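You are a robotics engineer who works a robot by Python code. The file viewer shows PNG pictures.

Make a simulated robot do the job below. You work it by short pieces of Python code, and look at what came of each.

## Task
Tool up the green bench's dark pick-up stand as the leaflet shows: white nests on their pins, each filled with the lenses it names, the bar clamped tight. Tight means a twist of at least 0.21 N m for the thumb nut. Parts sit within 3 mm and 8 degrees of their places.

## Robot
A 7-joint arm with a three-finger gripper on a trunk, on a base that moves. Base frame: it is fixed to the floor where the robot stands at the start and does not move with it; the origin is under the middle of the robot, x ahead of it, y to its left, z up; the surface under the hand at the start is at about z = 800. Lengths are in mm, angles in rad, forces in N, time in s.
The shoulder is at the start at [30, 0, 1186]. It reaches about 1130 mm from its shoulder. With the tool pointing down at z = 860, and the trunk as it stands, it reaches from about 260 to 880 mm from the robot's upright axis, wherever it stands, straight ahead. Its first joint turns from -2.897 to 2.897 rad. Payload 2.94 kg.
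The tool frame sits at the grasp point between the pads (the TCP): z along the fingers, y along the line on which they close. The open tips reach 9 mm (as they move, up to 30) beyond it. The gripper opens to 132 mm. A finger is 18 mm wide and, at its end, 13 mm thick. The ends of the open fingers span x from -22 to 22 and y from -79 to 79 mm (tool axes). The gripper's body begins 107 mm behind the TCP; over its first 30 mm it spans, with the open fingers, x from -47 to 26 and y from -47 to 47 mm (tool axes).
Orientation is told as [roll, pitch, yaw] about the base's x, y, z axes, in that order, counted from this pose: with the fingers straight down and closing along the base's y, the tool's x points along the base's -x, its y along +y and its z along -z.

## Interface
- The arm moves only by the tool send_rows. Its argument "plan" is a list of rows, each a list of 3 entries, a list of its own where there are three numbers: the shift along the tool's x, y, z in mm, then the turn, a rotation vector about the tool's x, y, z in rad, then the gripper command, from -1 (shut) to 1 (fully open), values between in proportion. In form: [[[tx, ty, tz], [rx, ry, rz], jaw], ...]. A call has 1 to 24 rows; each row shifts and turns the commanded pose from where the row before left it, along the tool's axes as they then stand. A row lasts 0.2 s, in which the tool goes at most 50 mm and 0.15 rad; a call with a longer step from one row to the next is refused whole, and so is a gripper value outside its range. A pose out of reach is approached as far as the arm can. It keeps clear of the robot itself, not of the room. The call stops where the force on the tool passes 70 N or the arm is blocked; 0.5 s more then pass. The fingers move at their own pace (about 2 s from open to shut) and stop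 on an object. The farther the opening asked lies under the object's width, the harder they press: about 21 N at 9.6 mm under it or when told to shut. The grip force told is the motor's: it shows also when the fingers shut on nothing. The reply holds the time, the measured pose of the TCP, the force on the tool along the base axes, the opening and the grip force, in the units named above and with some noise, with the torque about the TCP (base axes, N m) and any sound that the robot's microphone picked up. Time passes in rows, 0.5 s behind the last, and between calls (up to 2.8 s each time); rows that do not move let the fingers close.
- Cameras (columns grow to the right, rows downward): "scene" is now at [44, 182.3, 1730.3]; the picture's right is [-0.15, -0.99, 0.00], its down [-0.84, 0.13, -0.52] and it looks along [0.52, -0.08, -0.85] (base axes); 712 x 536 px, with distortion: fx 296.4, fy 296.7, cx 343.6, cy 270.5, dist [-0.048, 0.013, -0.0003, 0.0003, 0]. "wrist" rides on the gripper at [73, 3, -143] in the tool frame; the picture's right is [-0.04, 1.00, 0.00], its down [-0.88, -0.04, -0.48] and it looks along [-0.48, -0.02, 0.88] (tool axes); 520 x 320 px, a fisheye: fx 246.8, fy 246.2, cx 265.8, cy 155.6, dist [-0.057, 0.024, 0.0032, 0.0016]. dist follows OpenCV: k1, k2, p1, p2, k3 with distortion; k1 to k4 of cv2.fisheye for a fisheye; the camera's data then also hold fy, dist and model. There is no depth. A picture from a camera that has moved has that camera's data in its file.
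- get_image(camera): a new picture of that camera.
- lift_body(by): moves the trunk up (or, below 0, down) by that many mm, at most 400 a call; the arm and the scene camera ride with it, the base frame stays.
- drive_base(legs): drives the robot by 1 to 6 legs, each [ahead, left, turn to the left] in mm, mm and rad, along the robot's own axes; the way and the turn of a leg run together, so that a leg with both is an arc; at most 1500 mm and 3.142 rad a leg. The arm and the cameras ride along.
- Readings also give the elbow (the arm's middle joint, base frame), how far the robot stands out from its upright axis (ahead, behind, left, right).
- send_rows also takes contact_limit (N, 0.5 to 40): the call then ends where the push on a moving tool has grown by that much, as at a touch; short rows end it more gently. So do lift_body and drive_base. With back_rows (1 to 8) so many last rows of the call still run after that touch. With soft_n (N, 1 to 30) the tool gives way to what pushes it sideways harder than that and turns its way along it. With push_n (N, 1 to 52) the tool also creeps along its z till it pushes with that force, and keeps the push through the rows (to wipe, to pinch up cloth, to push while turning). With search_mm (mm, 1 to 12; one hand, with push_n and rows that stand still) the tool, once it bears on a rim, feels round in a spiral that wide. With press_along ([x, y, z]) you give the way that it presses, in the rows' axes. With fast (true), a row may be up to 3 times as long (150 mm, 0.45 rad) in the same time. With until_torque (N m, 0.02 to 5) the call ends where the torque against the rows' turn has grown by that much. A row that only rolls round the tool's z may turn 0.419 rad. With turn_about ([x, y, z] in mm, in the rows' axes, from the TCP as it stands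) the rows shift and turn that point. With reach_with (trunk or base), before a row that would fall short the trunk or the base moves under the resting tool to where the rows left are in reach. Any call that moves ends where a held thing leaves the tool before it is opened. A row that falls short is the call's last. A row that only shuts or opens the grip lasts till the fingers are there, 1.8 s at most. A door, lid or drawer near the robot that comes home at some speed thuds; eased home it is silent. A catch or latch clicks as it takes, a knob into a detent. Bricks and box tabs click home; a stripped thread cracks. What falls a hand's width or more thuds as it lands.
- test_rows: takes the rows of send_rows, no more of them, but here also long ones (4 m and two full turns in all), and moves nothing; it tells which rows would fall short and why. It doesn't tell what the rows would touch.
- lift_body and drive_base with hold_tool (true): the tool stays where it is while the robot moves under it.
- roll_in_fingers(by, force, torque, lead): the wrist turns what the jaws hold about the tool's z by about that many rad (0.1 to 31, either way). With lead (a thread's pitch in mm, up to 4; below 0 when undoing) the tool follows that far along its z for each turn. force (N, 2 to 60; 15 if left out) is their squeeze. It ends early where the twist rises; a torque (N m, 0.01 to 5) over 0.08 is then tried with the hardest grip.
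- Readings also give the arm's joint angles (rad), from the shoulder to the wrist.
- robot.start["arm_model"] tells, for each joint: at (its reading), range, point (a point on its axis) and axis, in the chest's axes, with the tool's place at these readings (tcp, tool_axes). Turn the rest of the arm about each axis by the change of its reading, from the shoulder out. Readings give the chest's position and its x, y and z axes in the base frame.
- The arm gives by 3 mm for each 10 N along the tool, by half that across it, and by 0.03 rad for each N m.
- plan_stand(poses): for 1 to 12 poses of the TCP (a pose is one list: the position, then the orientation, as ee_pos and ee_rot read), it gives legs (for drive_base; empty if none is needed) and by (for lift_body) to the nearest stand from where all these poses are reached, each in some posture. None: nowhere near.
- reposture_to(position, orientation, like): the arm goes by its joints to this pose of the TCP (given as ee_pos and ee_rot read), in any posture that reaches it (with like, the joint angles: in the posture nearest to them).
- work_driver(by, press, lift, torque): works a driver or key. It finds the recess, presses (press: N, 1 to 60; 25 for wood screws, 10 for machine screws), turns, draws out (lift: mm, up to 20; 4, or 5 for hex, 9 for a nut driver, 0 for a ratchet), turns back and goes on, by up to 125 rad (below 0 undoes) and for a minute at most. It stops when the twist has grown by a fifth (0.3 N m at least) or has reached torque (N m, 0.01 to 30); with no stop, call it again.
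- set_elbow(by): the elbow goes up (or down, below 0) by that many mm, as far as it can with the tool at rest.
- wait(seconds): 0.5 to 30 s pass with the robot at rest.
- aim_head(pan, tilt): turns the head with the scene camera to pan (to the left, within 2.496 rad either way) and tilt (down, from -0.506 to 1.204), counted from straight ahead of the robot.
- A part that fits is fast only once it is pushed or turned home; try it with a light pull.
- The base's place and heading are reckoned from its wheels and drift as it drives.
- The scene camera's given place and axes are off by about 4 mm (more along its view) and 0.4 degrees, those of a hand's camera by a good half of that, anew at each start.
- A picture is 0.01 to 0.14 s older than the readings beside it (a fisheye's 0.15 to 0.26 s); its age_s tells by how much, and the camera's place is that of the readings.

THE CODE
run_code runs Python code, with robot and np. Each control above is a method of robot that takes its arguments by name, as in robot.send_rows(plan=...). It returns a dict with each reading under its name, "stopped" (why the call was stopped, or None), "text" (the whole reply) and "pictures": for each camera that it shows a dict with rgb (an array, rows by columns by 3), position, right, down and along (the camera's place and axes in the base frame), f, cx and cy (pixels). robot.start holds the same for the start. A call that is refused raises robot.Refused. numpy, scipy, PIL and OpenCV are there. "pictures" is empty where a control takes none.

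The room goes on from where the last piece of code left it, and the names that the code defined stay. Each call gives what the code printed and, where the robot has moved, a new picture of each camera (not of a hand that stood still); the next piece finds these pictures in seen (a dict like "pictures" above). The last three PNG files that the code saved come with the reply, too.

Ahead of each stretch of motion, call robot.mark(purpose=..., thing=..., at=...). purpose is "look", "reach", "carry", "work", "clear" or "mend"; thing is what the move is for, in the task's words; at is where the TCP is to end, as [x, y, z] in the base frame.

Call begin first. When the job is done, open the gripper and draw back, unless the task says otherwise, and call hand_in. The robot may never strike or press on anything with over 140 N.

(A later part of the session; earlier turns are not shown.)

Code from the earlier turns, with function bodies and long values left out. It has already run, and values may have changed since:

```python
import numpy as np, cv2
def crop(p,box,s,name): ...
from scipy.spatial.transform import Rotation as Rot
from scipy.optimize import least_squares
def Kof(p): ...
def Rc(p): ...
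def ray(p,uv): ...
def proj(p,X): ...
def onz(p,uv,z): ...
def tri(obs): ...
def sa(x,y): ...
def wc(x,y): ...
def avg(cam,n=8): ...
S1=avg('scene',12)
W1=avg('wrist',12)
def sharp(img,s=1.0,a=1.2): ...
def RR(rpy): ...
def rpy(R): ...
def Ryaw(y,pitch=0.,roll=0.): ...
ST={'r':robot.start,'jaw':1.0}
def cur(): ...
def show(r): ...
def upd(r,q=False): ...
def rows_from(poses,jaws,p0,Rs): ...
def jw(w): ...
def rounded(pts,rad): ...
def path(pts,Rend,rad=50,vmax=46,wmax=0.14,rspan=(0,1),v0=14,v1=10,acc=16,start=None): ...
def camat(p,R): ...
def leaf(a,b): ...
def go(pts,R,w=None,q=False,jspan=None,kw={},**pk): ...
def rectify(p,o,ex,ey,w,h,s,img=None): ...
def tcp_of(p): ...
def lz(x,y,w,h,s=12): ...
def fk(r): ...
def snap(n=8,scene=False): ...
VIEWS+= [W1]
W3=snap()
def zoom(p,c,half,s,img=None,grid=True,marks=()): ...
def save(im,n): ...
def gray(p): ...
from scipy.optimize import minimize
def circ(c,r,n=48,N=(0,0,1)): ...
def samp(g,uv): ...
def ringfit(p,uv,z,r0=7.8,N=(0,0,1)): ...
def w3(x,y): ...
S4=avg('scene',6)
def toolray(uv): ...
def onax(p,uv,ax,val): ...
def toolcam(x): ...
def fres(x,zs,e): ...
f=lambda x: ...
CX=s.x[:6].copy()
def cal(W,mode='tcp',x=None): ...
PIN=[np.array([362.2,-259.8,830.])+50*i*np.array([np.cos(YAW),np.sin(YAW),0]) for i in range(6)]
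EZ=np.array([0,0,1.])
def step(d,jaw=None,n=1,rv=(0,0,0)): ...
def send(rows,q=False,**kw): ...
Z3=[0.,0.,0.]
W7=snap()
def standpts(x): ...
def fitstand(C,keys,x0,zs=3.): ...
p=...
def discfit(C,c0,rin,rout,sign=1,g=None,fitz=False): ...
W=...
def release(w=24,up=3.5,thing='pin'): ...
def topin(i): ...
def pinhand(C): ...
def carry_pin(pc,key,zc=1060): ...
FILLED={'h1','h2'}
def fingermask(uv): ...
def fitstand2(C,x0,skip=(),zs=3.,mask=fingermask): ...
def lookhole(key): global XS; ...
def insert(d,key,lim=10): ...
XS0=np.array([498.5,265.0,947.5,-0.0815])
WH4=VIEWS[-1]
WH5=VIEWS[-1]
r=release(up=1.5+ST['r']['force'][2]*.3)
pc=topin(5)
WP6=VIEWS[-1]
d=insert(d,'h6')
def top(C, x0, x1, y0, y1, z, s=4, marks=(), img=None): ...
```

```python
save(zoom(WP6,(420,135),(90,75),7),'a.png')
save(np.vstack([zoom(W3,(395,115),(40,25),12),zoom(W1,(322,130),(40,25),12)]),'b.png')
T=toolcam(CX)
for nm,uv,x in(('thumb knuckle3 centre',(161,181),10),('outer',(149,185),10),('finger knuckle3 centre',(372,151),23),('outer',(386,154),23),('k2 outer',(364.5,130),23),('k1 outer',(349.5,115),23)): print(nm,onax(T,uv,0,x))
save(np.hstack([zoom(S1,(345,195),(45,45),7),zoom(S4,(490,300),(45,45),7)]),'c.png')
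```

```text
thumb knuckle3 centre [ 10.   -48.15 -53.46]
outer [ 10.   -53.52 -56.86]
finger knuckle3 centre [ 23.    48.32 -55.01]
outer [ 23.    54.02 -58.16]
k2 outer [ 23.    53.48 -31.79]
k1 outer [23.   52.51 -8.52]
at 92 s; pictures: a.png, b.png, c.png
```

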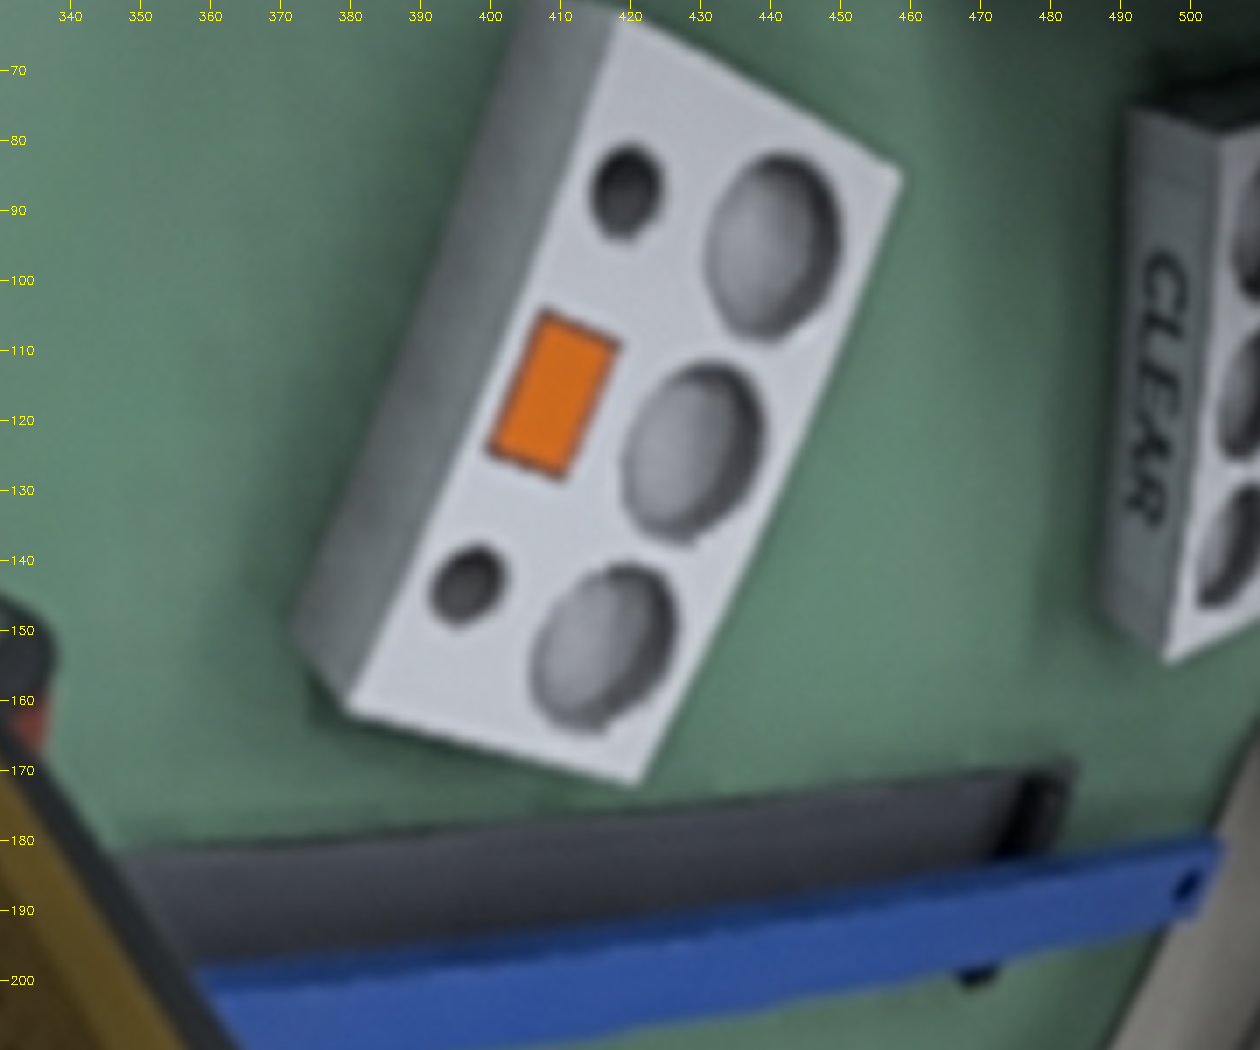

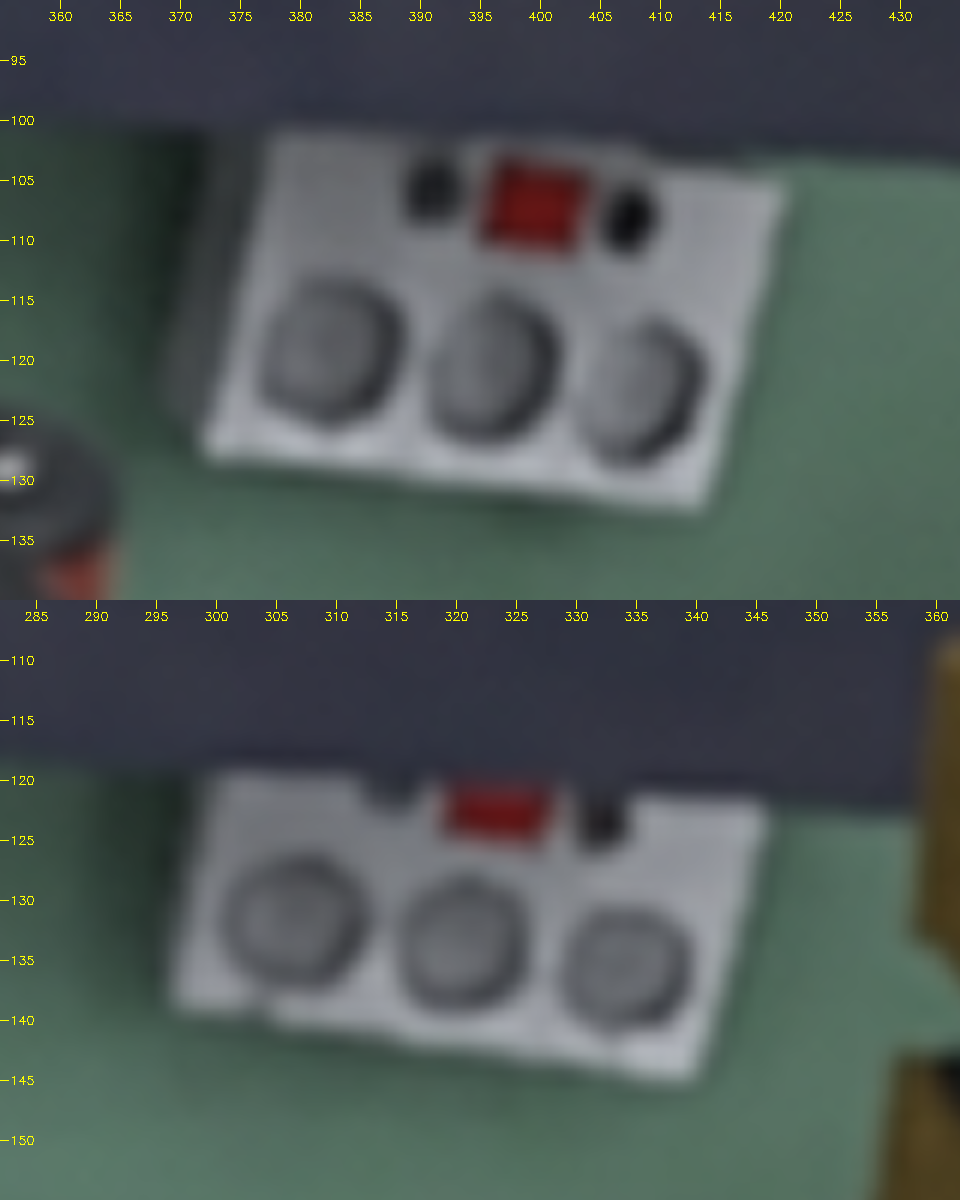

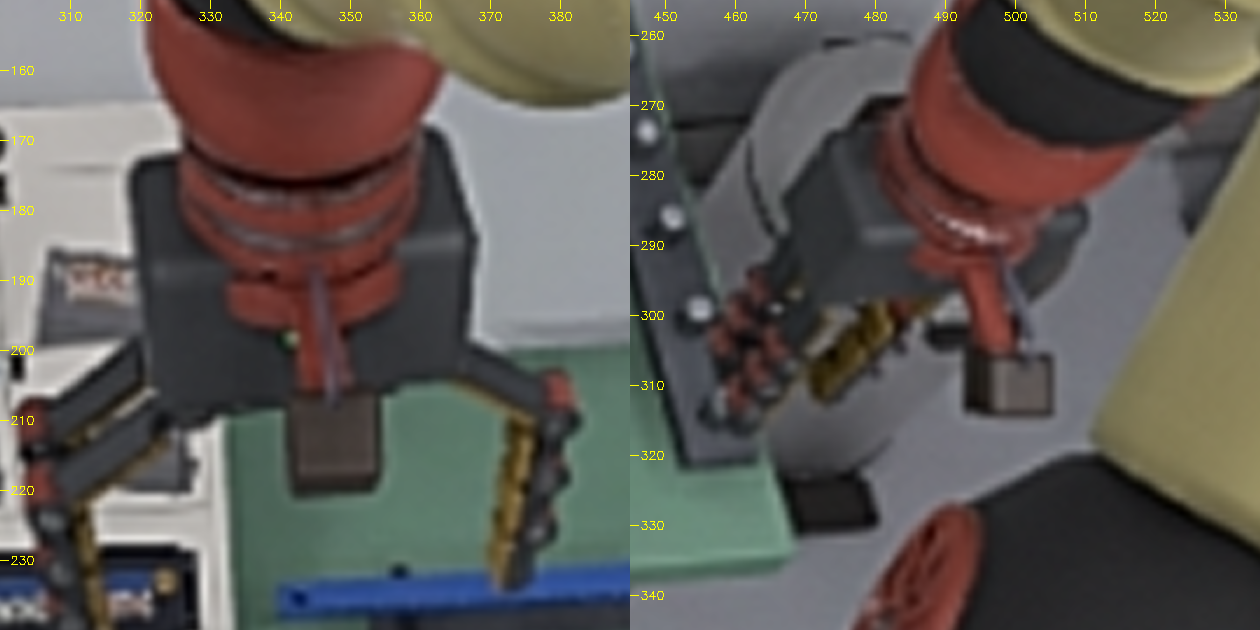

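```python
C=cal(WP6)
F={'A':(418.3,62.5),'B':(459.3,85),'C':(421.2,172.2),'D':(379.3,161.5),'h1':(419.5,87.3),'h2':(396.6,143.6),'p1':(440.5,95.3),'p2':(429,124.7),'p3':(416.3,152.5)}
for z in(820,824,828):
    X={k:onz(C,v,z) for k,v in F.items()};o=(X['h1']+X['h2'])/2;v=X['h2']-X['h1'];L=np.linalg.norm(v);v=X['D']-X['A']+X['C']-X['B'];v/=np.linalg.norm(v);u=np.cross(v,EZ)
    print(z,o,L,np.arctan2(u[1],u[0]),{k:(round((x-o)@u,1),round((x-o)@v,1)) for k,x in X.items()})
    d=ray(C,(371.5,150));D=X['D'];t=np.linalg.norm((D-C['position'])[:2])/np.linalg.norm(d[:2]);print('  bottom z',(C['position']+t*d)[2])
save(np.vstack([np.hstack([top(cal(W),550,710,-200,100,z,2) for W in(WP6,WH5)]) for z in (820,824,828)]),'a.png')
```

```text
820 [ 619.91 -145.21  820.  ] 60.36021320148552 -1.9305006829418216 {'A': (np.float64(10.4), np.float64(-51.4)), 'B': (np.float64(-51.1), np.float64(-52.4)), 'C': (np.float64(-51.4), np.float64(53.3)), 'D': (np.float64(10.7), np.float64(53.2)), 'h1': (np.float64(-0.2), np.float64(-30.2)), 'h2': (np.float64(0.2), np.float64(30.2)), 'p1': (np.float64(-29.8), np.float64(-32.6)), 'p2': (np.float64(-30.0), np.float64(0.3)), 'p3': (np.float64(-29.9), np.float64(33.0))}
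  bottom z 796.2689036078117
824 [ 618.27 -147.81  824.  ] 59.11145118962203 -1.9305006829418219 {'A': (np.float64(10.2), np.float64(-50.4)), 'B': (np.float64(-50.0), np.float64(-51.3)), 'C': (np.float64(-50.3), np.float64(52.2)), 'D': (np.float64(10.4), np.float64(52.1)), 'h1': (np.float64(-0.2), np.float64(-29.6)), 'h2': (np.float64(0.2), np.float64(29.6)), 'p1': (np.float64(-29.2), np.float64(-31.9)), 'p2': (np.float64(-29.4), np.float64(0.3)), 'p3': (np.float64(-29.3), np.float64(32.3))}
  bottom z 800.7598642937112
828 [ 616.63 -150.4   828.  ] 57.86268917775845 -1.930500682941822 {'A': (np.float64(10.0), np.float64(-49.3)), 'B': (np.float64(-49.0), np.float64(-50.2)), 'C': (np.float64(-49.2), np.float64(51.1)), 'D': (np.float64(10.2), np.float64(51.0)), 'h1': (np.float64(-0.2), np.float64(-28.9)), 'h2': (np.float64(0.2), np.float64(28.9)), 'p1': (np.float64(-28.6), np.float64(-31.2)), 'p2': (np.float64(-28.8), np.float64(0.3)), 'p3': (np.float64(-28.7), np.float64(31.6))}
  bottom z 805.2508249796106
at 92 s; pictures: a.png
```

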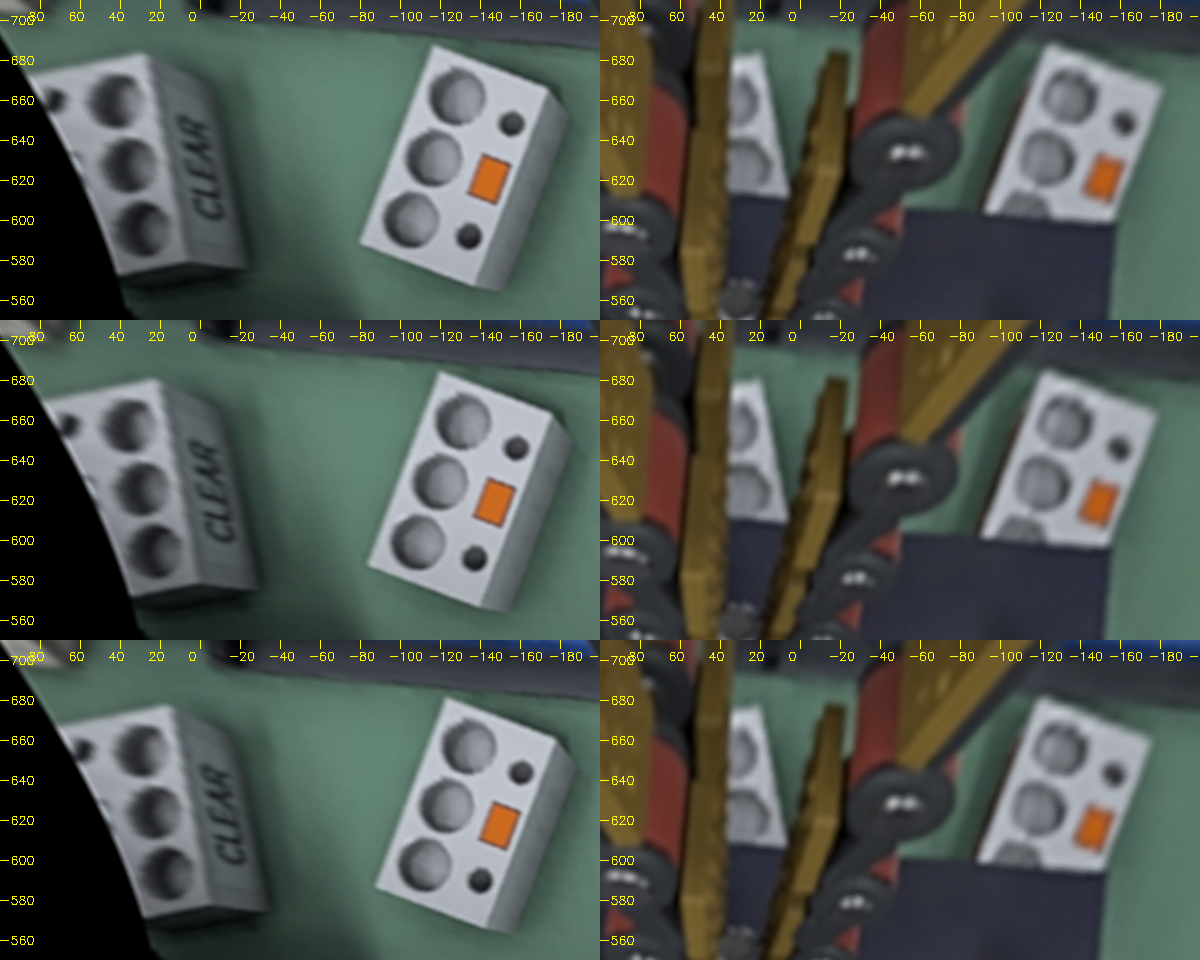

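```python
def handmask(w,held=None):
    T=toolcam(CX);m=np.zeros((320,520),np.uint8);tip=31 if w<90 else 25
    def hull(pts): cv2.fillConvexPoly(m,cv2.convexHull(np.int32(np.round(proj(T,pts)))),1)
    for s,hx in((-1,10.5),(1,23.5)):
        hull([(x,s*y,z) for x in(-hx,hx) for y in(w/2-1,w/2+19) for z in(tip,-62)])
        hull([(x,s*y,-50) for x in(-hx,hx) for y in(w/2,w/2+19)]+[(x,s*y,-110) for x in(-hx,hx) for y in(18,42)])
    m[254:]=1;cv2.circle(m,(390,262),28,1,-1)
    yy,xx=np.mgrid[:320,:520];m[np.hypot(xx-266,yy-156)>255]=1;m[:2]=1
    return m
NW={'amber':60.,'clear':76.,'red':40.}
def nestedges(sp,pu=-29.5,pr=13.6,hr=6.5):
    P=[];N=[]  # N points into the white top face
    for t in np.linspace(-49,49,40):
        P+=[(10,t),(-50,t)];N+=[(-1,0),(1,0)]
    for t in np.linspace(-47,7,24):
        P+=[(t,52),(t,-52)];N+=[(0,-1),(0,1)]
    for c,r,n in[((0,sp/2),hr,20),((0,-sp/2),hr,20)]+[((pu,v),pr,36) for v in(-32,0,32)]:
        for a in np.linspace(0,2*np.pi,n,endpoint=False):
            d=np.array([np.cos(a),np.sin(a)]);P.append(np.array(c)+r*d);N.append(d)
    P=np.array(P,float);N=np.array(N,float);return np.c_[P,0*P[:,0]],np.c_[N,0*P[:,0]]
def Rz(a): return Rot.from_rotvec([0,0,a]).as_matrix()
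def nestlines(x,sp,R=None,dz=0):
    R=Rz(x[3]) if R is None else R
    L=[np.concatenate([np.linspace(a,b,10) for a,b in zip([(10,52,0),(10,-52,0),(-50,-52,0),(-50,52,0)],[(10,-52,0),(-50,-52,0),(-50,52,0),(10,52,0)])])]
    L+=[circ((0,s*sp/2,0),6.5) for s in(1,-1)]+[circ((-29.5,v,0),13.6) for v in(-32,0,32)]
    return [(l+[0,0,dz])@R.T+x[:3] for l in L]
def white(C): return (C['f32'] if 'f32' in C else C['rgb'].astype(np.float32)).min(2)
def nm(f,n,sc,it=2):
    y=np.zeros(n)
    for i in range(it): y=minimize(lambda y:f(y*sc),y,method='Nelder-Mead',options=dict(xatol=.01,fatol=1e-4,maxiter=3000,initial_simplex=y+np.r_[np.zeros((1,n)),np.eye(n)*(1. if i==0 else .4)])).x
    return y*sc
def fitnest(C,x0,sp,mask=None,zs=3.,search=5,**mk):
    g=white(C);P,N=nestedges(sp,**mk);mask=handmask(C['width']) if mask is None else mask;x=np.array(x0,float)
    for e in(2.,0.9):
        uv=np.int32(np.round(proj(C,P@Rz(x[3]).T+x[:3])));ok=(uv[:,0]>=0)&(uv[:,0]<520)&(uv[:,1]>=0)&(uv[:,1]<320)
        ok[ok]=mask[uv[ok,1],uv[ok,0]]==0;p,n=P[ok],N[ok]
        def cost(x):
            R=Rz(x[3]);a=samp(g,proj(C,(p+e*n)@R.T+x[:3]));b=samp(g,proj(C,(p-e*n)@R.T+x[:3]))
            return -np.mean(np.tanh((a-b)/60))*60+.03*((x[2]-x0[2])/zs)**2
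        if e>1 and search:
            b=min((cost(x+[a,b,0,c]),a,b,c) for a in np.arange(-search,search+.1,2.5) for b in np.arange(-search,search+.1,2.5) for c in(-.06,0,.06));x=x+[b[1],b[2],0,b[3]]
        x=x+nm(lambda y:cost(x+y),4,np.array([1,1,1,.015]))
    return x,-cost(x),ok.sum()
NP={}
NP['amber'],sc,n=fitnest(cal(WP6),[619,-146.5,823,-1.93],60);print(NP['amber'],sc,n)
NP['clear'],sc,n=fitnest(cal(W1),[620,57,823,1.755],76,zs=.3);print(NP['clear'],sc,n)
NP['red'],sc,n=fitnest(cal(W3),[599,231,823,2.97],40,zs=.3);print(NP['red'],sc,n)
def ngrip(x): return np.array(x[:3])+Rz(x[3])@[-20,0,0]
r=release(up=1.5+ST['r']['force'][2]*.3);show(r)
x=NP['amber'];t=ngrip(x)+EZ*55;gy=x[3]+np.pi/2;p=cur()[0]
robot.mark(purpose='reach',thing='amber nest',at=(t-EZ*39).tolist())
r=go([[p[0],p[1],1055],[t[0],t[1],1040],t],Ryaw(gy),w=78,jspan=0.25,rad=[40,80],rspan=(.15,.8),v0=10,v1=8,acc=14)
W=snap();C=cal(W);xa,sc,n=fitnest(C,x,60);print(xa,sc,n)
save(zoom(C,(265,130),(110,95),5,marks=[proj(C,l) for l in nestlines(xa,60)]),'a.png')
```

```text
[ 618.48 -148.07  823.94   -1.93] 36.72562164623544 276
Traceback (most recent call last):
  File "code34", line 47, in <module>
    NP['clear'],sc,n=fitnest(cal(W1),[620,57,823,1.755],76,zs=.3);print(NP['clear'],sc,n)
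                     ~~~~~~~^^^^^^^^^^^^^^^^^^^^^^^^^^^^^^^^^^^^^
  File "code34", line 34, in fitnest
    g=white(C);P,N=nestedges(sp,**mk);mask=handmask(C['width']) if mask is None else mask;x=np.array(x0,float)
                                                    ~^^^^^^^^^
KeyError: 'width'
at 92 s; pictures: none, as the robot has not moved
```

```python
W1['width']=132
NP['clear'],sc,n=fitnest(cal(W1),[620,57,823,1.755],76,zs=.3,mask=np.zeros((320,520),np.uint8));print(NP['clear'],sc,n)
NP['red'],sc,n=fitnest(cal(W3),[599,231,823,2.97],40,zs=.3,mask=np.zeros((320,520),np.uint8));print(NP['red'],sc,n)
def ngrip(x): return np.array(x[:3])+Rz(x[3])@[-20,0,0]
r=release(up=1.5+ST['r']['force'][2]*.3);show(r)
x=NP['amber'];t=ngrip(x)+EZ*55;gy=x[3]+np.pi/2;p=cur()[0]
robot.mark(purpose='reach',thing='amber nest',at=(t-EZ*39).tolist())
r=go([[p[0],p[1],1055],[t[0],t[1],1040],t],Ryaw(gy),w=78,jspan=0.25,rad=[40,80],rspan=(.15,.8),v0=10,v1=8,acc=14)
W=snap();C=cal(W);xa,sc,n=fitnest(C,x,60);print(xa,sc,n)
save(zoom(C,(265,130),(110,95),5,marks=[proj(C,l) for l in nestlines(xa,60)]),'a.png')
```

```text
[618.59  58.71 823.08   1.77] 14.267505657028165 276
[597.77 230.4  823.06   2.97] 15.59480692091966 276
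t 93.4 pos [477.2, -0.3, 988.1] rot [-0.003, 0.003, -0.086] F [-0.6, 1.0, -0.4] T [0.0, 0.01, -0.04] w 23.7 ff 0.1 stop: None
   > joints allow a turn about the tool's z of: [2.793, -2.967]
t 96.6 pos [625.3, -127.4, 877.0] rot [-0.002, 0.002, -0.355] F [-0.7, 1.0, -0.5] T [0.01, 0.0, 0.01] w 77.7 ff 0.1 stop: None
   > joints allow a turn about the tool's z of: [2.793, -3.142]
[ 615.52 -147.94  822.94   -1.93] 38.16914736796793 276
at 97 s; pictures: scene, wrist, a.png
```

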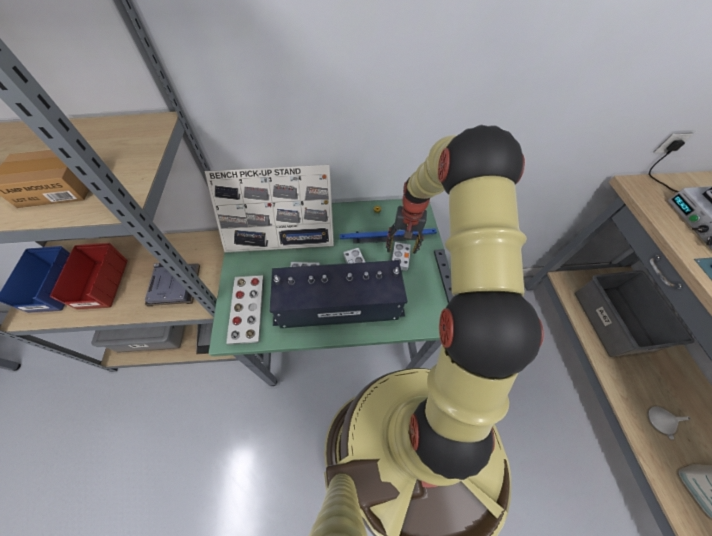

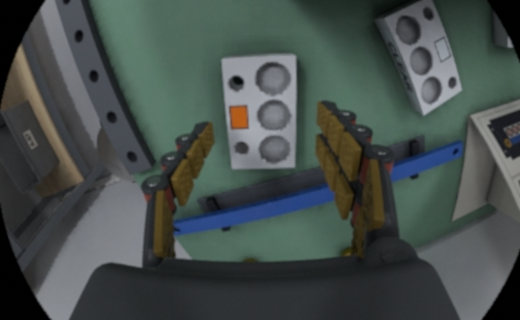

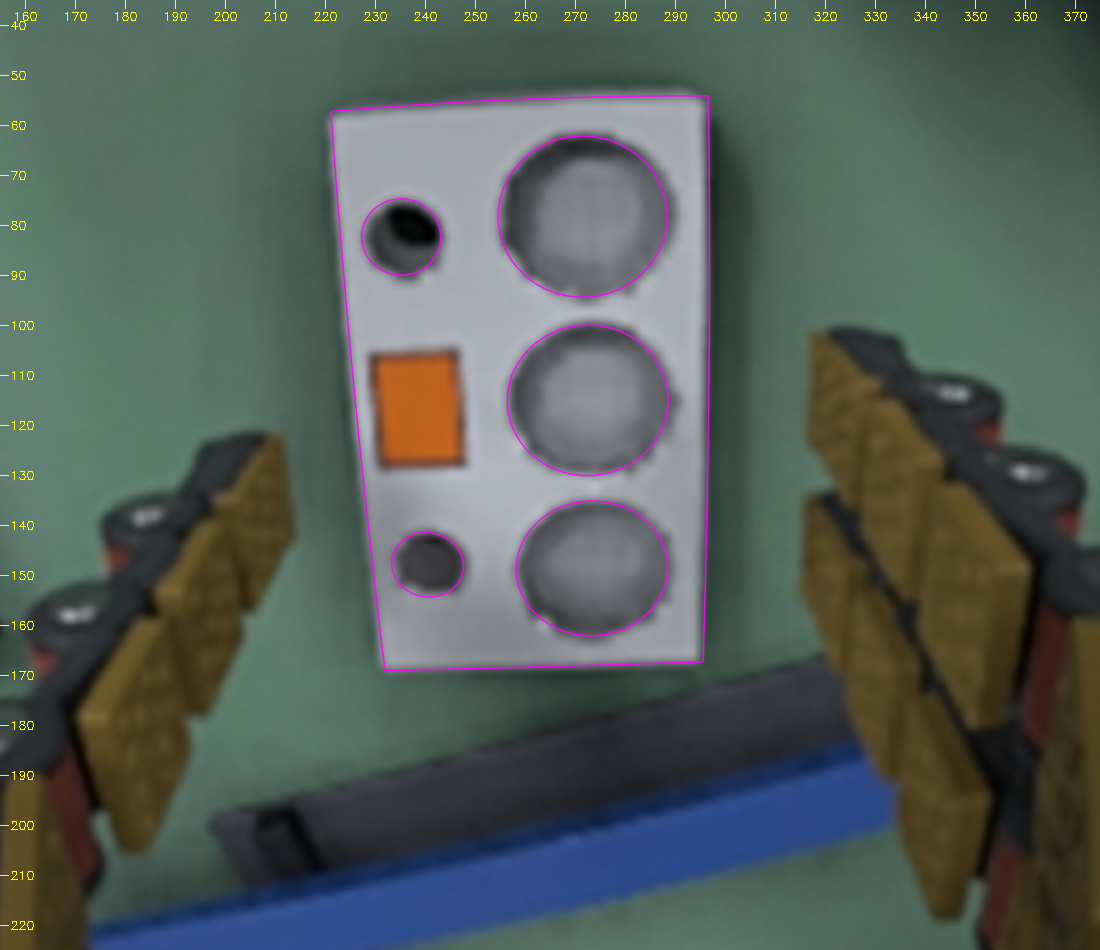

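```python
_ne=nestedges
def nestedges(sp,pu=-30,pr=13.8,hr=6.5): return _ne(sp,pu,pr,hr)
def turn_to(R,n):
    return Rot.from_matrix(R@cur()[1].T).as_rotvec()
def grab_nest(x,gy,sp):
    t=ngrip(x)+EZ*15
    r=go([t+EZ*18,t],Ryaw(gy),rad=12,vmax=16,v0=10,v1=5,acc=6,rspan=(0,.6),q=True)
    r=send([[Z3,Z3,-1.]])
    return inhand(x,sp)
def inhand(x,sp):
    W=snap();C=cal(W);xa,sc,n=fitnest(C,x,sp);p,R=cur()
    o=R.T@(xa[:3]-p);Rn=R.T@Rz(xa[3]);print(xa,sc,n,'in hand',o,np.arctan2(Rn[0,0],abs(Rn[1,0])))
    save(zoom(C,(265,130),(110,95),5,marks=[proj(C,l) for l in nestlines(xa,sp)]),'a.png')
    return o,Rn
NO,NR=grab_nest(xa,xa[3]+np.pi/2,60)
# the stand's top plate and studs, in the frame of bush h1
C=cal(WH4);FILLED0=set(FILLED);FILLED={'h1','h2','h3'};xs,_=fitstand2(C,XS0,skip=('h4',));FILLED=FILLED0
save(top(C,360,560,-100,360,xs[2],3),'b.png');print(xs)
```

```text
t 100.1 pos [623.4, -129.6, 839.2] rot [0.008, -0.002, -0.363] F [-0.6, 0.7, -1.2] T [-0.03, -0.02, 0.01] w 59.8 ff 20.3 stop: None
   > mean force: [0.19, 0.07, -0.17]
   > joints allow a turn about the tool's z of: [2.793, -3.142]
[ 617.69 -147.94  824.53   -1.93] 38.8083560758355 240 in hand [ -1.15 -19.29  14.52] -0.0007146494888266568
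[499.19 263.98 947.58  -0.08]
at 100 s; pictures: scene, wrist, a.png, b.png
```

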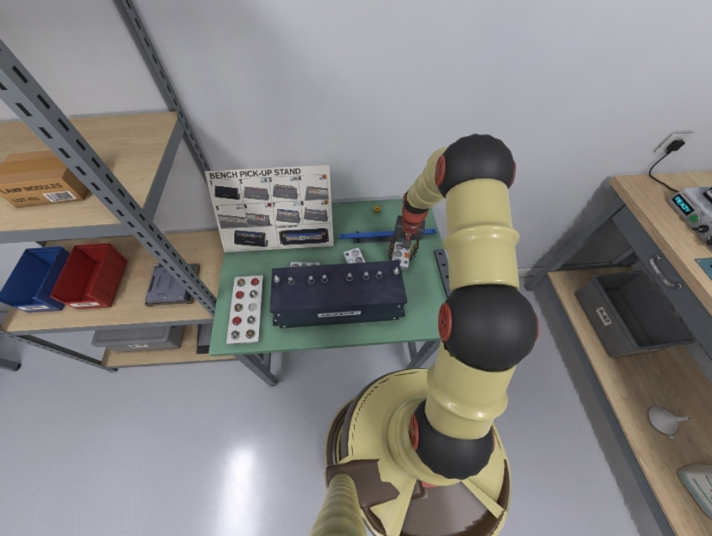

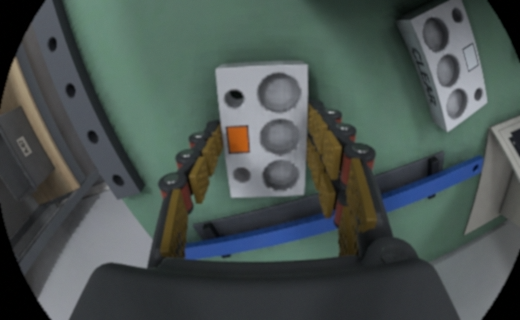

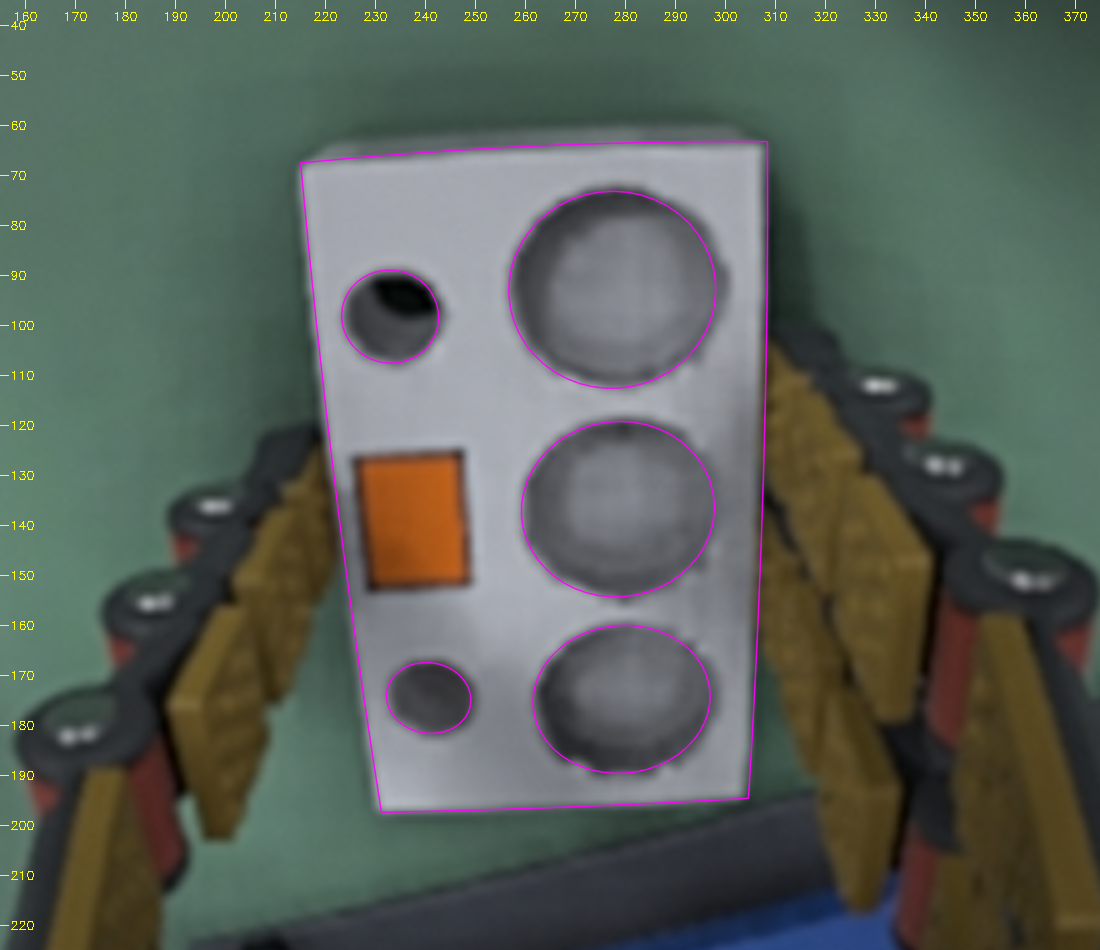

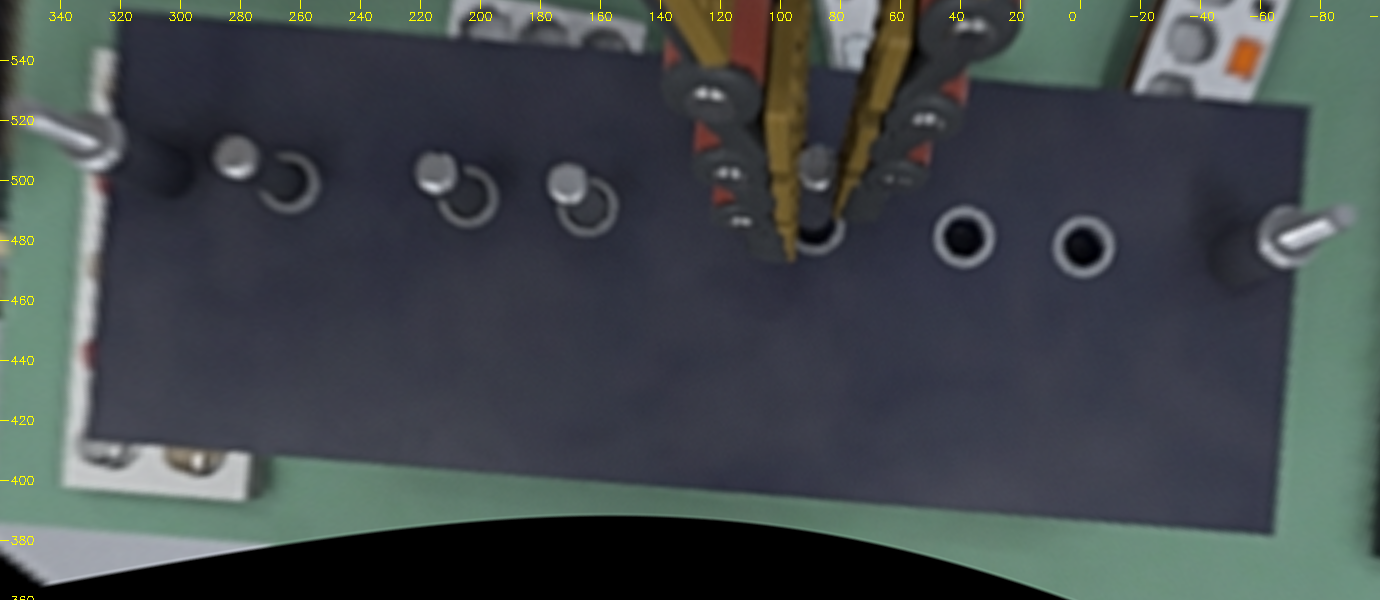

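```python
NPAIR={'amber':('h1','h2'),'clear':('h3','h4'),'red':('h5','h6')}
def nest_target(name,xs,dz):
    P=standpts(xs);a,b=NPAIR[name];o=(P[a]+P[b])/2+EZ*(24+dz)
    R=Rz(xs[3])@NR.T
    R=Ryaw(rpy(R)[2]);return o-R@NO,R
def carry_nest(name,zc=1040,rspan=(.15,.8),rad=(110,35),turn=None):
    t,R=nest_target(name,XS0,18+9);p=cur()[0]
    robot.mark(purpose='carry',thing=name+' nest',at=(t-EZ*27).tolist())
    return go([[p[0],p[1],zc],[t[0],t[1],zc],t],R,rad=list(rad),rspan=rspan,v0=8,v1=6,acc=12,vmax=42)
r=carry_nest('amber')
W=snap();C=cal(W);p,R=cur();P=standpts(XS0)
xn=np.r_[p+R@NO,np.arctan2((R@NR)[1,0],(R@NR)[0,0])];xa,sc,n=fitnest(C,xn,60,search=0);print(xn,xa,sc,n)
save(zoom(C,(265,120),(160,120),4,marks=[proj(C,l) for l in nestlines(xa,60)]+[proj(C,circ(P[k],8.5)) for k in P]+[proj(C,circ(P[k]+EZ*18,5.5)) for k in P]),'a.png')
```

```text
t 105.2 pos [479.0, 239.6, 1010.4] rot [-0.004, 0.004, 1.488] F [0.0, 0.2, -1.7] T [-0.01, -0.02, 0.0] w 59.8 ff 20.5 stop: None
   > joints allow a turn about the tool's z of: [4.014, -1.92]
[498.37 239.09 995.95  -0.08] [498.38 239.21 995.33  -0.08] 35.55726962771107 240
at 105 s; pictures: scene, wrist, a.png
```

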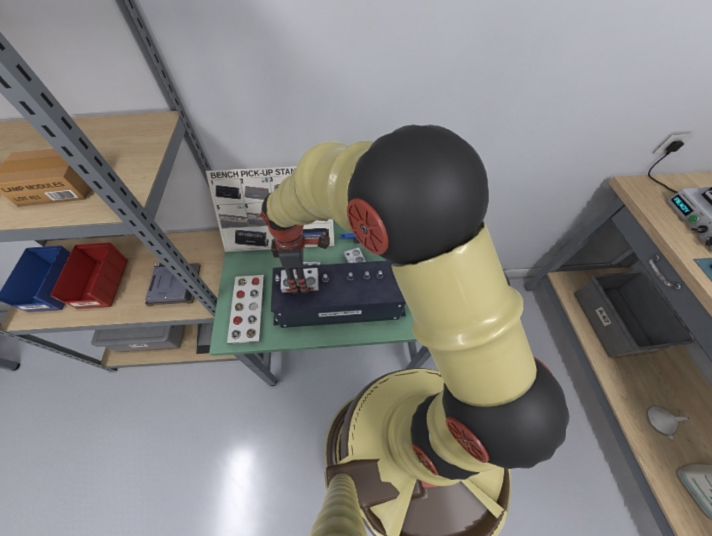

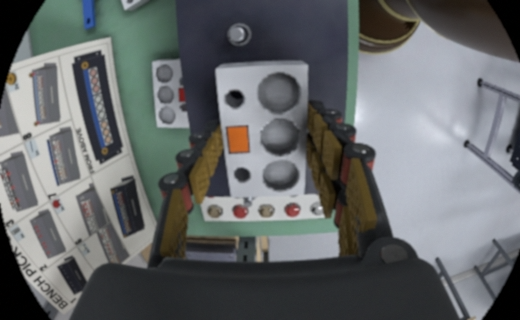

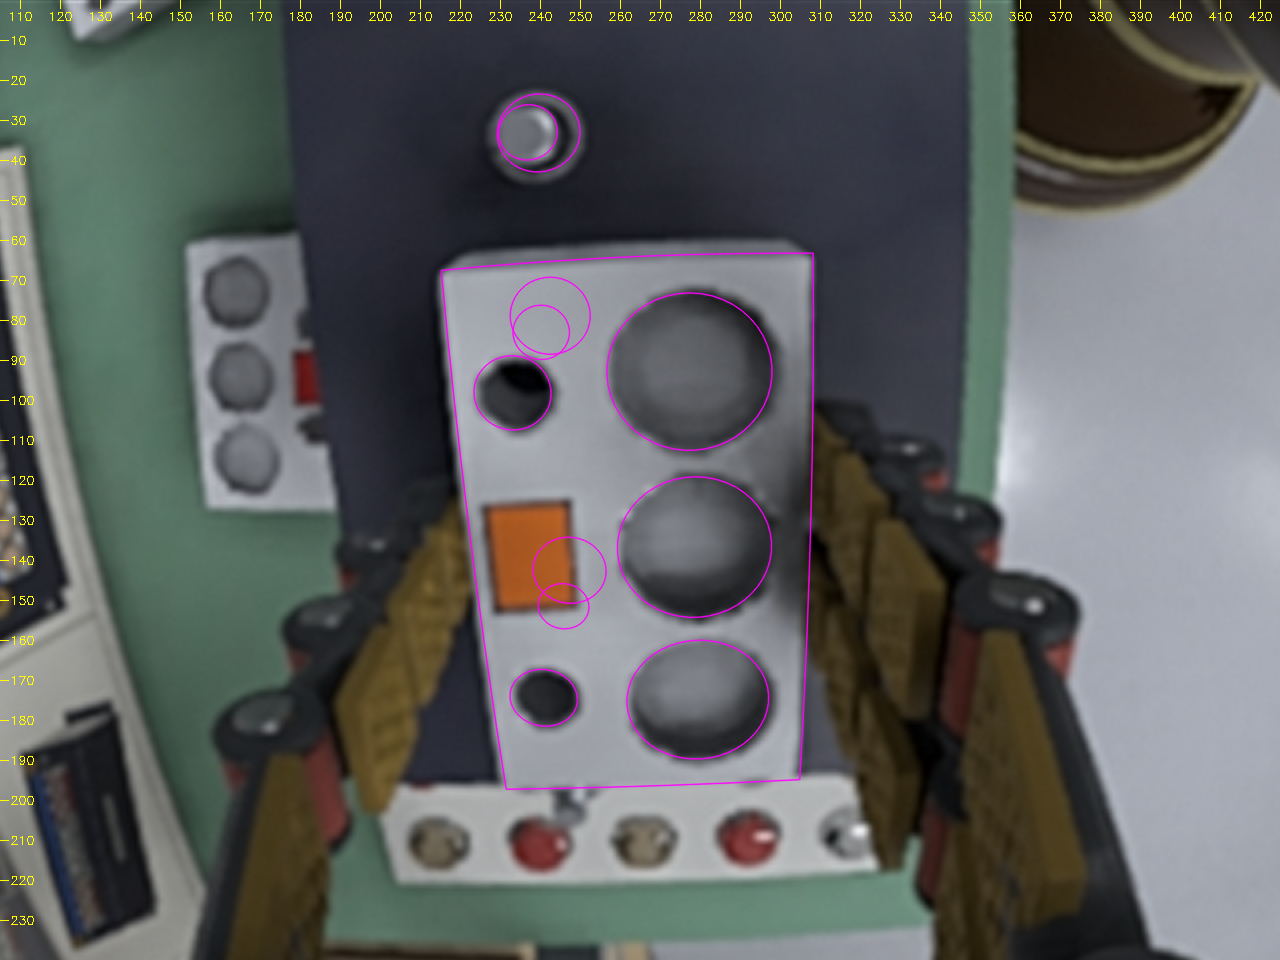

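```python
def edge_offsets(C,pts,nrm,g,rng=4,mask=None):
    out=[];s=np.arange(-rng,rng+.01,.1)
    for p,n in zip(pts,nrm):
        uv=proj(C,p+s[:,None]*n);iu=np.int32(np.round(uv))
        if (iu<1).any() or (iu[:,0]>517).any() or (iu[:,1]>317).any() or (mask is not None and mask[iu[:,1],iu[:,0]].any()): out.append(np.nan);continue
        I=samp(g,uv);d=np.abs(np.gradient(I))
        if I.max()-I.min()<15: out.append(np.nan);continue
        w=np.maximum(d-.5*d.max(),0);out.append((w*s).sum()/w.sum())
    return np.array(out)
def sframe(x,u,v,h=0): return np.array(x[:3])+np.outer(u,Rz(x[3])[:,0])+np.outer(v,Rz(x[3])[:,1])+EZ*h
Cq=cal(WH4);g=Cq['f32'][...,1];m=handmask(10);vv=np.linspace(-300,20,33);ux=Rz(xs[3])[:,0];vy=Rz(xs[3])[:,1]
print(edge_offsets(Cq,sframe(xs,vv*0-92,vv),[ux]*33,g,mask=m));print(edge_offsets(Cq,sframe(xs,vv*0+53,vv),[ux]*33,g,mask=m))
uu=np.linspace(-80,40,13)
print(edge_offsets(Cq,sframe(xs,uu,uu*0+60),[vy]*13,g,mask=m));print(edge_offsets(Cq,sframe(xs,uu,uu*0-336),[vy]*13,g,mask=m))
```

```text
[0.99 1.05 1.03 0.85 0.93 0.94 0.89 0.88 0.85 0.95 0.94 0.96 1.09 0.98 1.1  0.91 0.94 0.93 0.79 1.03 0.83 0.83 0.87 0.8  0.89 0.93 0.84 0.96 0.9  0.92  nan
 1.11 0.72]
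[-0.06 -0.03 -0.48   nan  0.13 -0.15 -0.11   nan   nan   nan   nan   nan -0.14   nan   nan   nan   nan   nan   nan   nan -0.08  0.18  0.21 -0.23  0.13  0.09
 -0.07  0.17  0.23  0.   -0.06  0.17 -0.05]
[ 0.54  0.73  2.6   0.79  0.91  1.72  0.81  0.83  0.62 -3.35  0.93  1.37  1.66]
[-0.85 -0.73 -0.97 -0.91 -1.   -0.96 -1.05 -1.13  1.72  2.73 -1.36 -1.35 -1.27]
at 105 s; pictures: none, as the robot has not moved
```

```python
UN,UF,VL,VR=-91.07,53.0,60.8,-337.0
def nestmask(C,o,Rn):
    T=toolcam(CX);m=handmask(C['width'])
    pts=[o+Rn@np.array([u,v,h]) for u in(-53,13) for v in(-55,55) for h in(0,-24)]
    cv2.fillConvexPoly(m,cv2.convexHull(np.int32(np.round(proj(T,pts)))),1);return m
def fitstand3(C,x0,mask,rings=(),zs=2.,vs=(-325,50)):
    g=gray(C);gg=C['f32'][...,1];x=np.array(x0,float);vv=np.arange(vs[0],vs[1],6.)
    for it in range(3):
        R=Rz(x[3]);obs=[]
        for u in(UN,UF):
            P=sframe(x,vv*0+u,vv);e=edge_offsets(C,P,[R[:,0]]*len(vv),gg,rng=5 if it==0 else 3,mask=mask)
            for p,o in zip(P,e):
                if np.isfinite(o): obs.append((proj(C,p+o*R[:,0]),u))
        pts=[]
        for k in rings:
            c=standpts(x)[k];t=np.linspace(0,2*np.pi,48,endpoint=False);dirs=np.c_[np.cos(t),np.sin(t),0*t]
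            v=C['position']-c;lat=np.linalg.norm(v[:2])/v[2]*18;v[2]=0;v/=np.linalg.norm(v)
            if lat>2.: dirs=dirs[dirs@v>-0.5]
            iu=np.int32(np.round(proj(C,c+dirs*11.5)));ok=(iu[:,1]>1)&(iu[:,1]<318)&(iu[:,0]>1)&(iu[:,0]<518);ok[ok]=mask[iu[ok,1],iu[ok,0]]==0;dirs=dirs[ok]
            if len(dirs)<10: continue
            def cost(y):
                I=lambda r:samp(g,proj(C,c+[y[0],y[1],0]+dirs*r));return -(I(8.5)-.4*I(6.3)-.6*I(11)).mean()
            b=min((cost((a,b)),a,b) for a in np.arange(-5,5.1,1) for b in np.arange(-5,5.1,1));y=np.array(b[1:])+nm(lambda y:cost(y+b[1:]),2,np.array([.7,.7]))
            pts.append((k,proj(C,c+[y[0],y[1],0])))
        def f(x):
            R=Rz(x[3]);uv=np.array([o[0] for o in obs]);X=onz(C,uv,x[2]);e=((X-x[:3])@R[:,0]-np.array([o[1] for o in obs]))/0.6
            P=standpts(x);return np.r_[e,np.concatenate([(proj(C,P[k])-q)/.15 for k,q in pts]) if pts else [],(x[2]-x0[2])/zs,(x[3]-x0[3])/.004,(x[1]-x0[1])/20]
        s=least_squares(f,x,loss='soft_l1');x=s.x
    return x,len(obs),[(k,proj(C,standpts(x)[k])-q) for k,q in pts],np.median(np.abs(s.fun[:len(obs)]))*.6
def nest_offset(name,rings,draw=True):
    global XS
    W=snap();C=cal(W);p,R=cur()
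    xn=np.r_[p+R@NO,np.arctan2((R@NR)[1,0],(R@NR)[0,0])];xa,sc,n=fitnest(C,xn,NW[name],search=0,zs=1)
    XS,n,e,me=fitstand3(C,XS0,nestmask(C,NO,NR),rings);print('stand',XS[:3],round(XS[3],4),n,e,me,'nest',xa[:3],round(xa[3],4),'slip',xa[:3]-xn[:3])
    P=standpts(XS);a,b=NPAIR[name]
    bot=xa[:3]+R@np.array([0,0,24.])
    d=(P[a]+P[b])/2-bot;dy=XS[3]-xa[3];print('seat - nest bottom',d,'dyaw',round(dy,4))
    vv=np.linspace(VR,VL,40)
    save(zoom(C,(265,120),(160,120),4,marks=[proj(C,l) for l in nestlines(xa,NW[name])]+[proj(C,circ(P[k],8.5)) for k in rings]+[proj(C,sframe(XS,vv*0+u,vv)) for u in(UN,UF)]),'a.png')
    return d,dy
d,dy=nest_offset('amber',['h3'])
```

```text
stand [499.3  265.76 947.48] -0.083 34 [('h3', array([-0.44,  0.01]))] 0.10222351516007679 nest [498.37 239.19 995.4 ] -0.0798 slip [ 0.    0.1  -0.55]
seat - nest bottom [ -1.64  -3.22 -23.91] dyaw -0.0032
at 105 s; pictures: a.png
```

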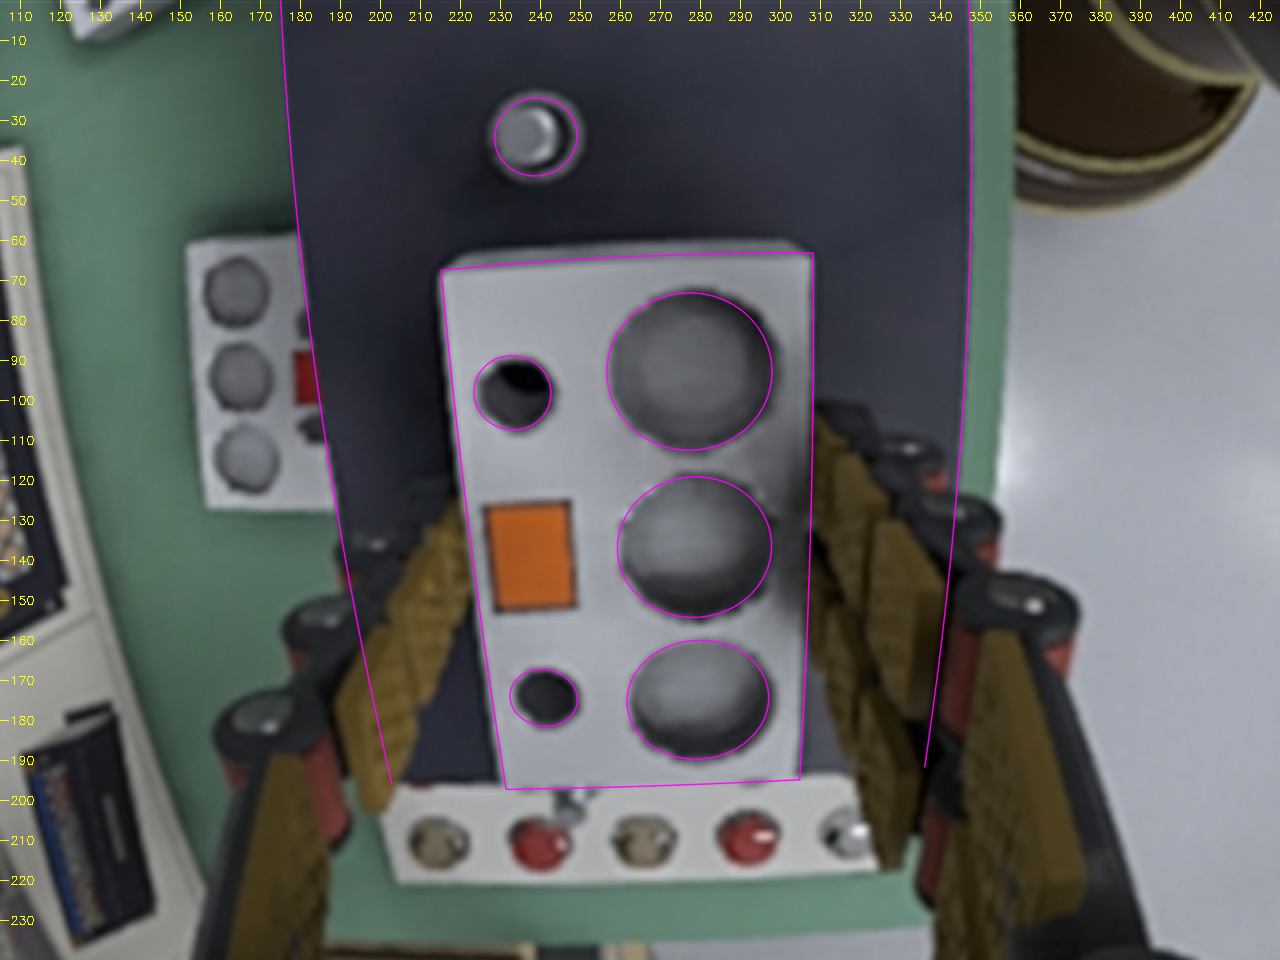

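```python
def seat_nest(name,d,dy,rings,lim=10):
    robot.mark(purpose='carry',thing=name+' nest',at=(cur()[0]+d).tolist())
    r=send(step([d[0],d[1],d[2]+21],n=2,rv=[0,0,dy])+step([0,0,-25],n=8),contact_limit=lim)
    return nest_offset(name,rings)
d,dy=seat_nest('amber',d+[-.15,0,0],dy,['h3'])
```

```text
t 107.9 pos [476.9, 235.1, 988.2] rot [-0.001, 0.001, 1.489] F [0.1, 2.7, 0.2] T [0.09, 0.03, 0.07] w 59.8 ff 20.5 stop: stopped in row 10: the force on the tool changed by as much as was asked; the commanded pose now lies on the row's line, as far along as the tool got
   > joints allow a turn about the tool's z of: [4.014, -1.92]
   > stopped in row 10: the force on the tool changed by as much as was asked; the commanded pose now lies on the row's line, as far along as the tool got
stand [498.56 266.31 947.92] -0.0834 35 [('h3', array([-0.53,  0.01]))] 0.1050232886663025 nest [496.12 234.73 973.56] -0.0808 slip [-0.11  0.08 -0.14]
seat - nest bottom [-0.08  1.71 -1.64] dyaw -0.0026
at 108 s; pictures: scene, wrist, a.png
```

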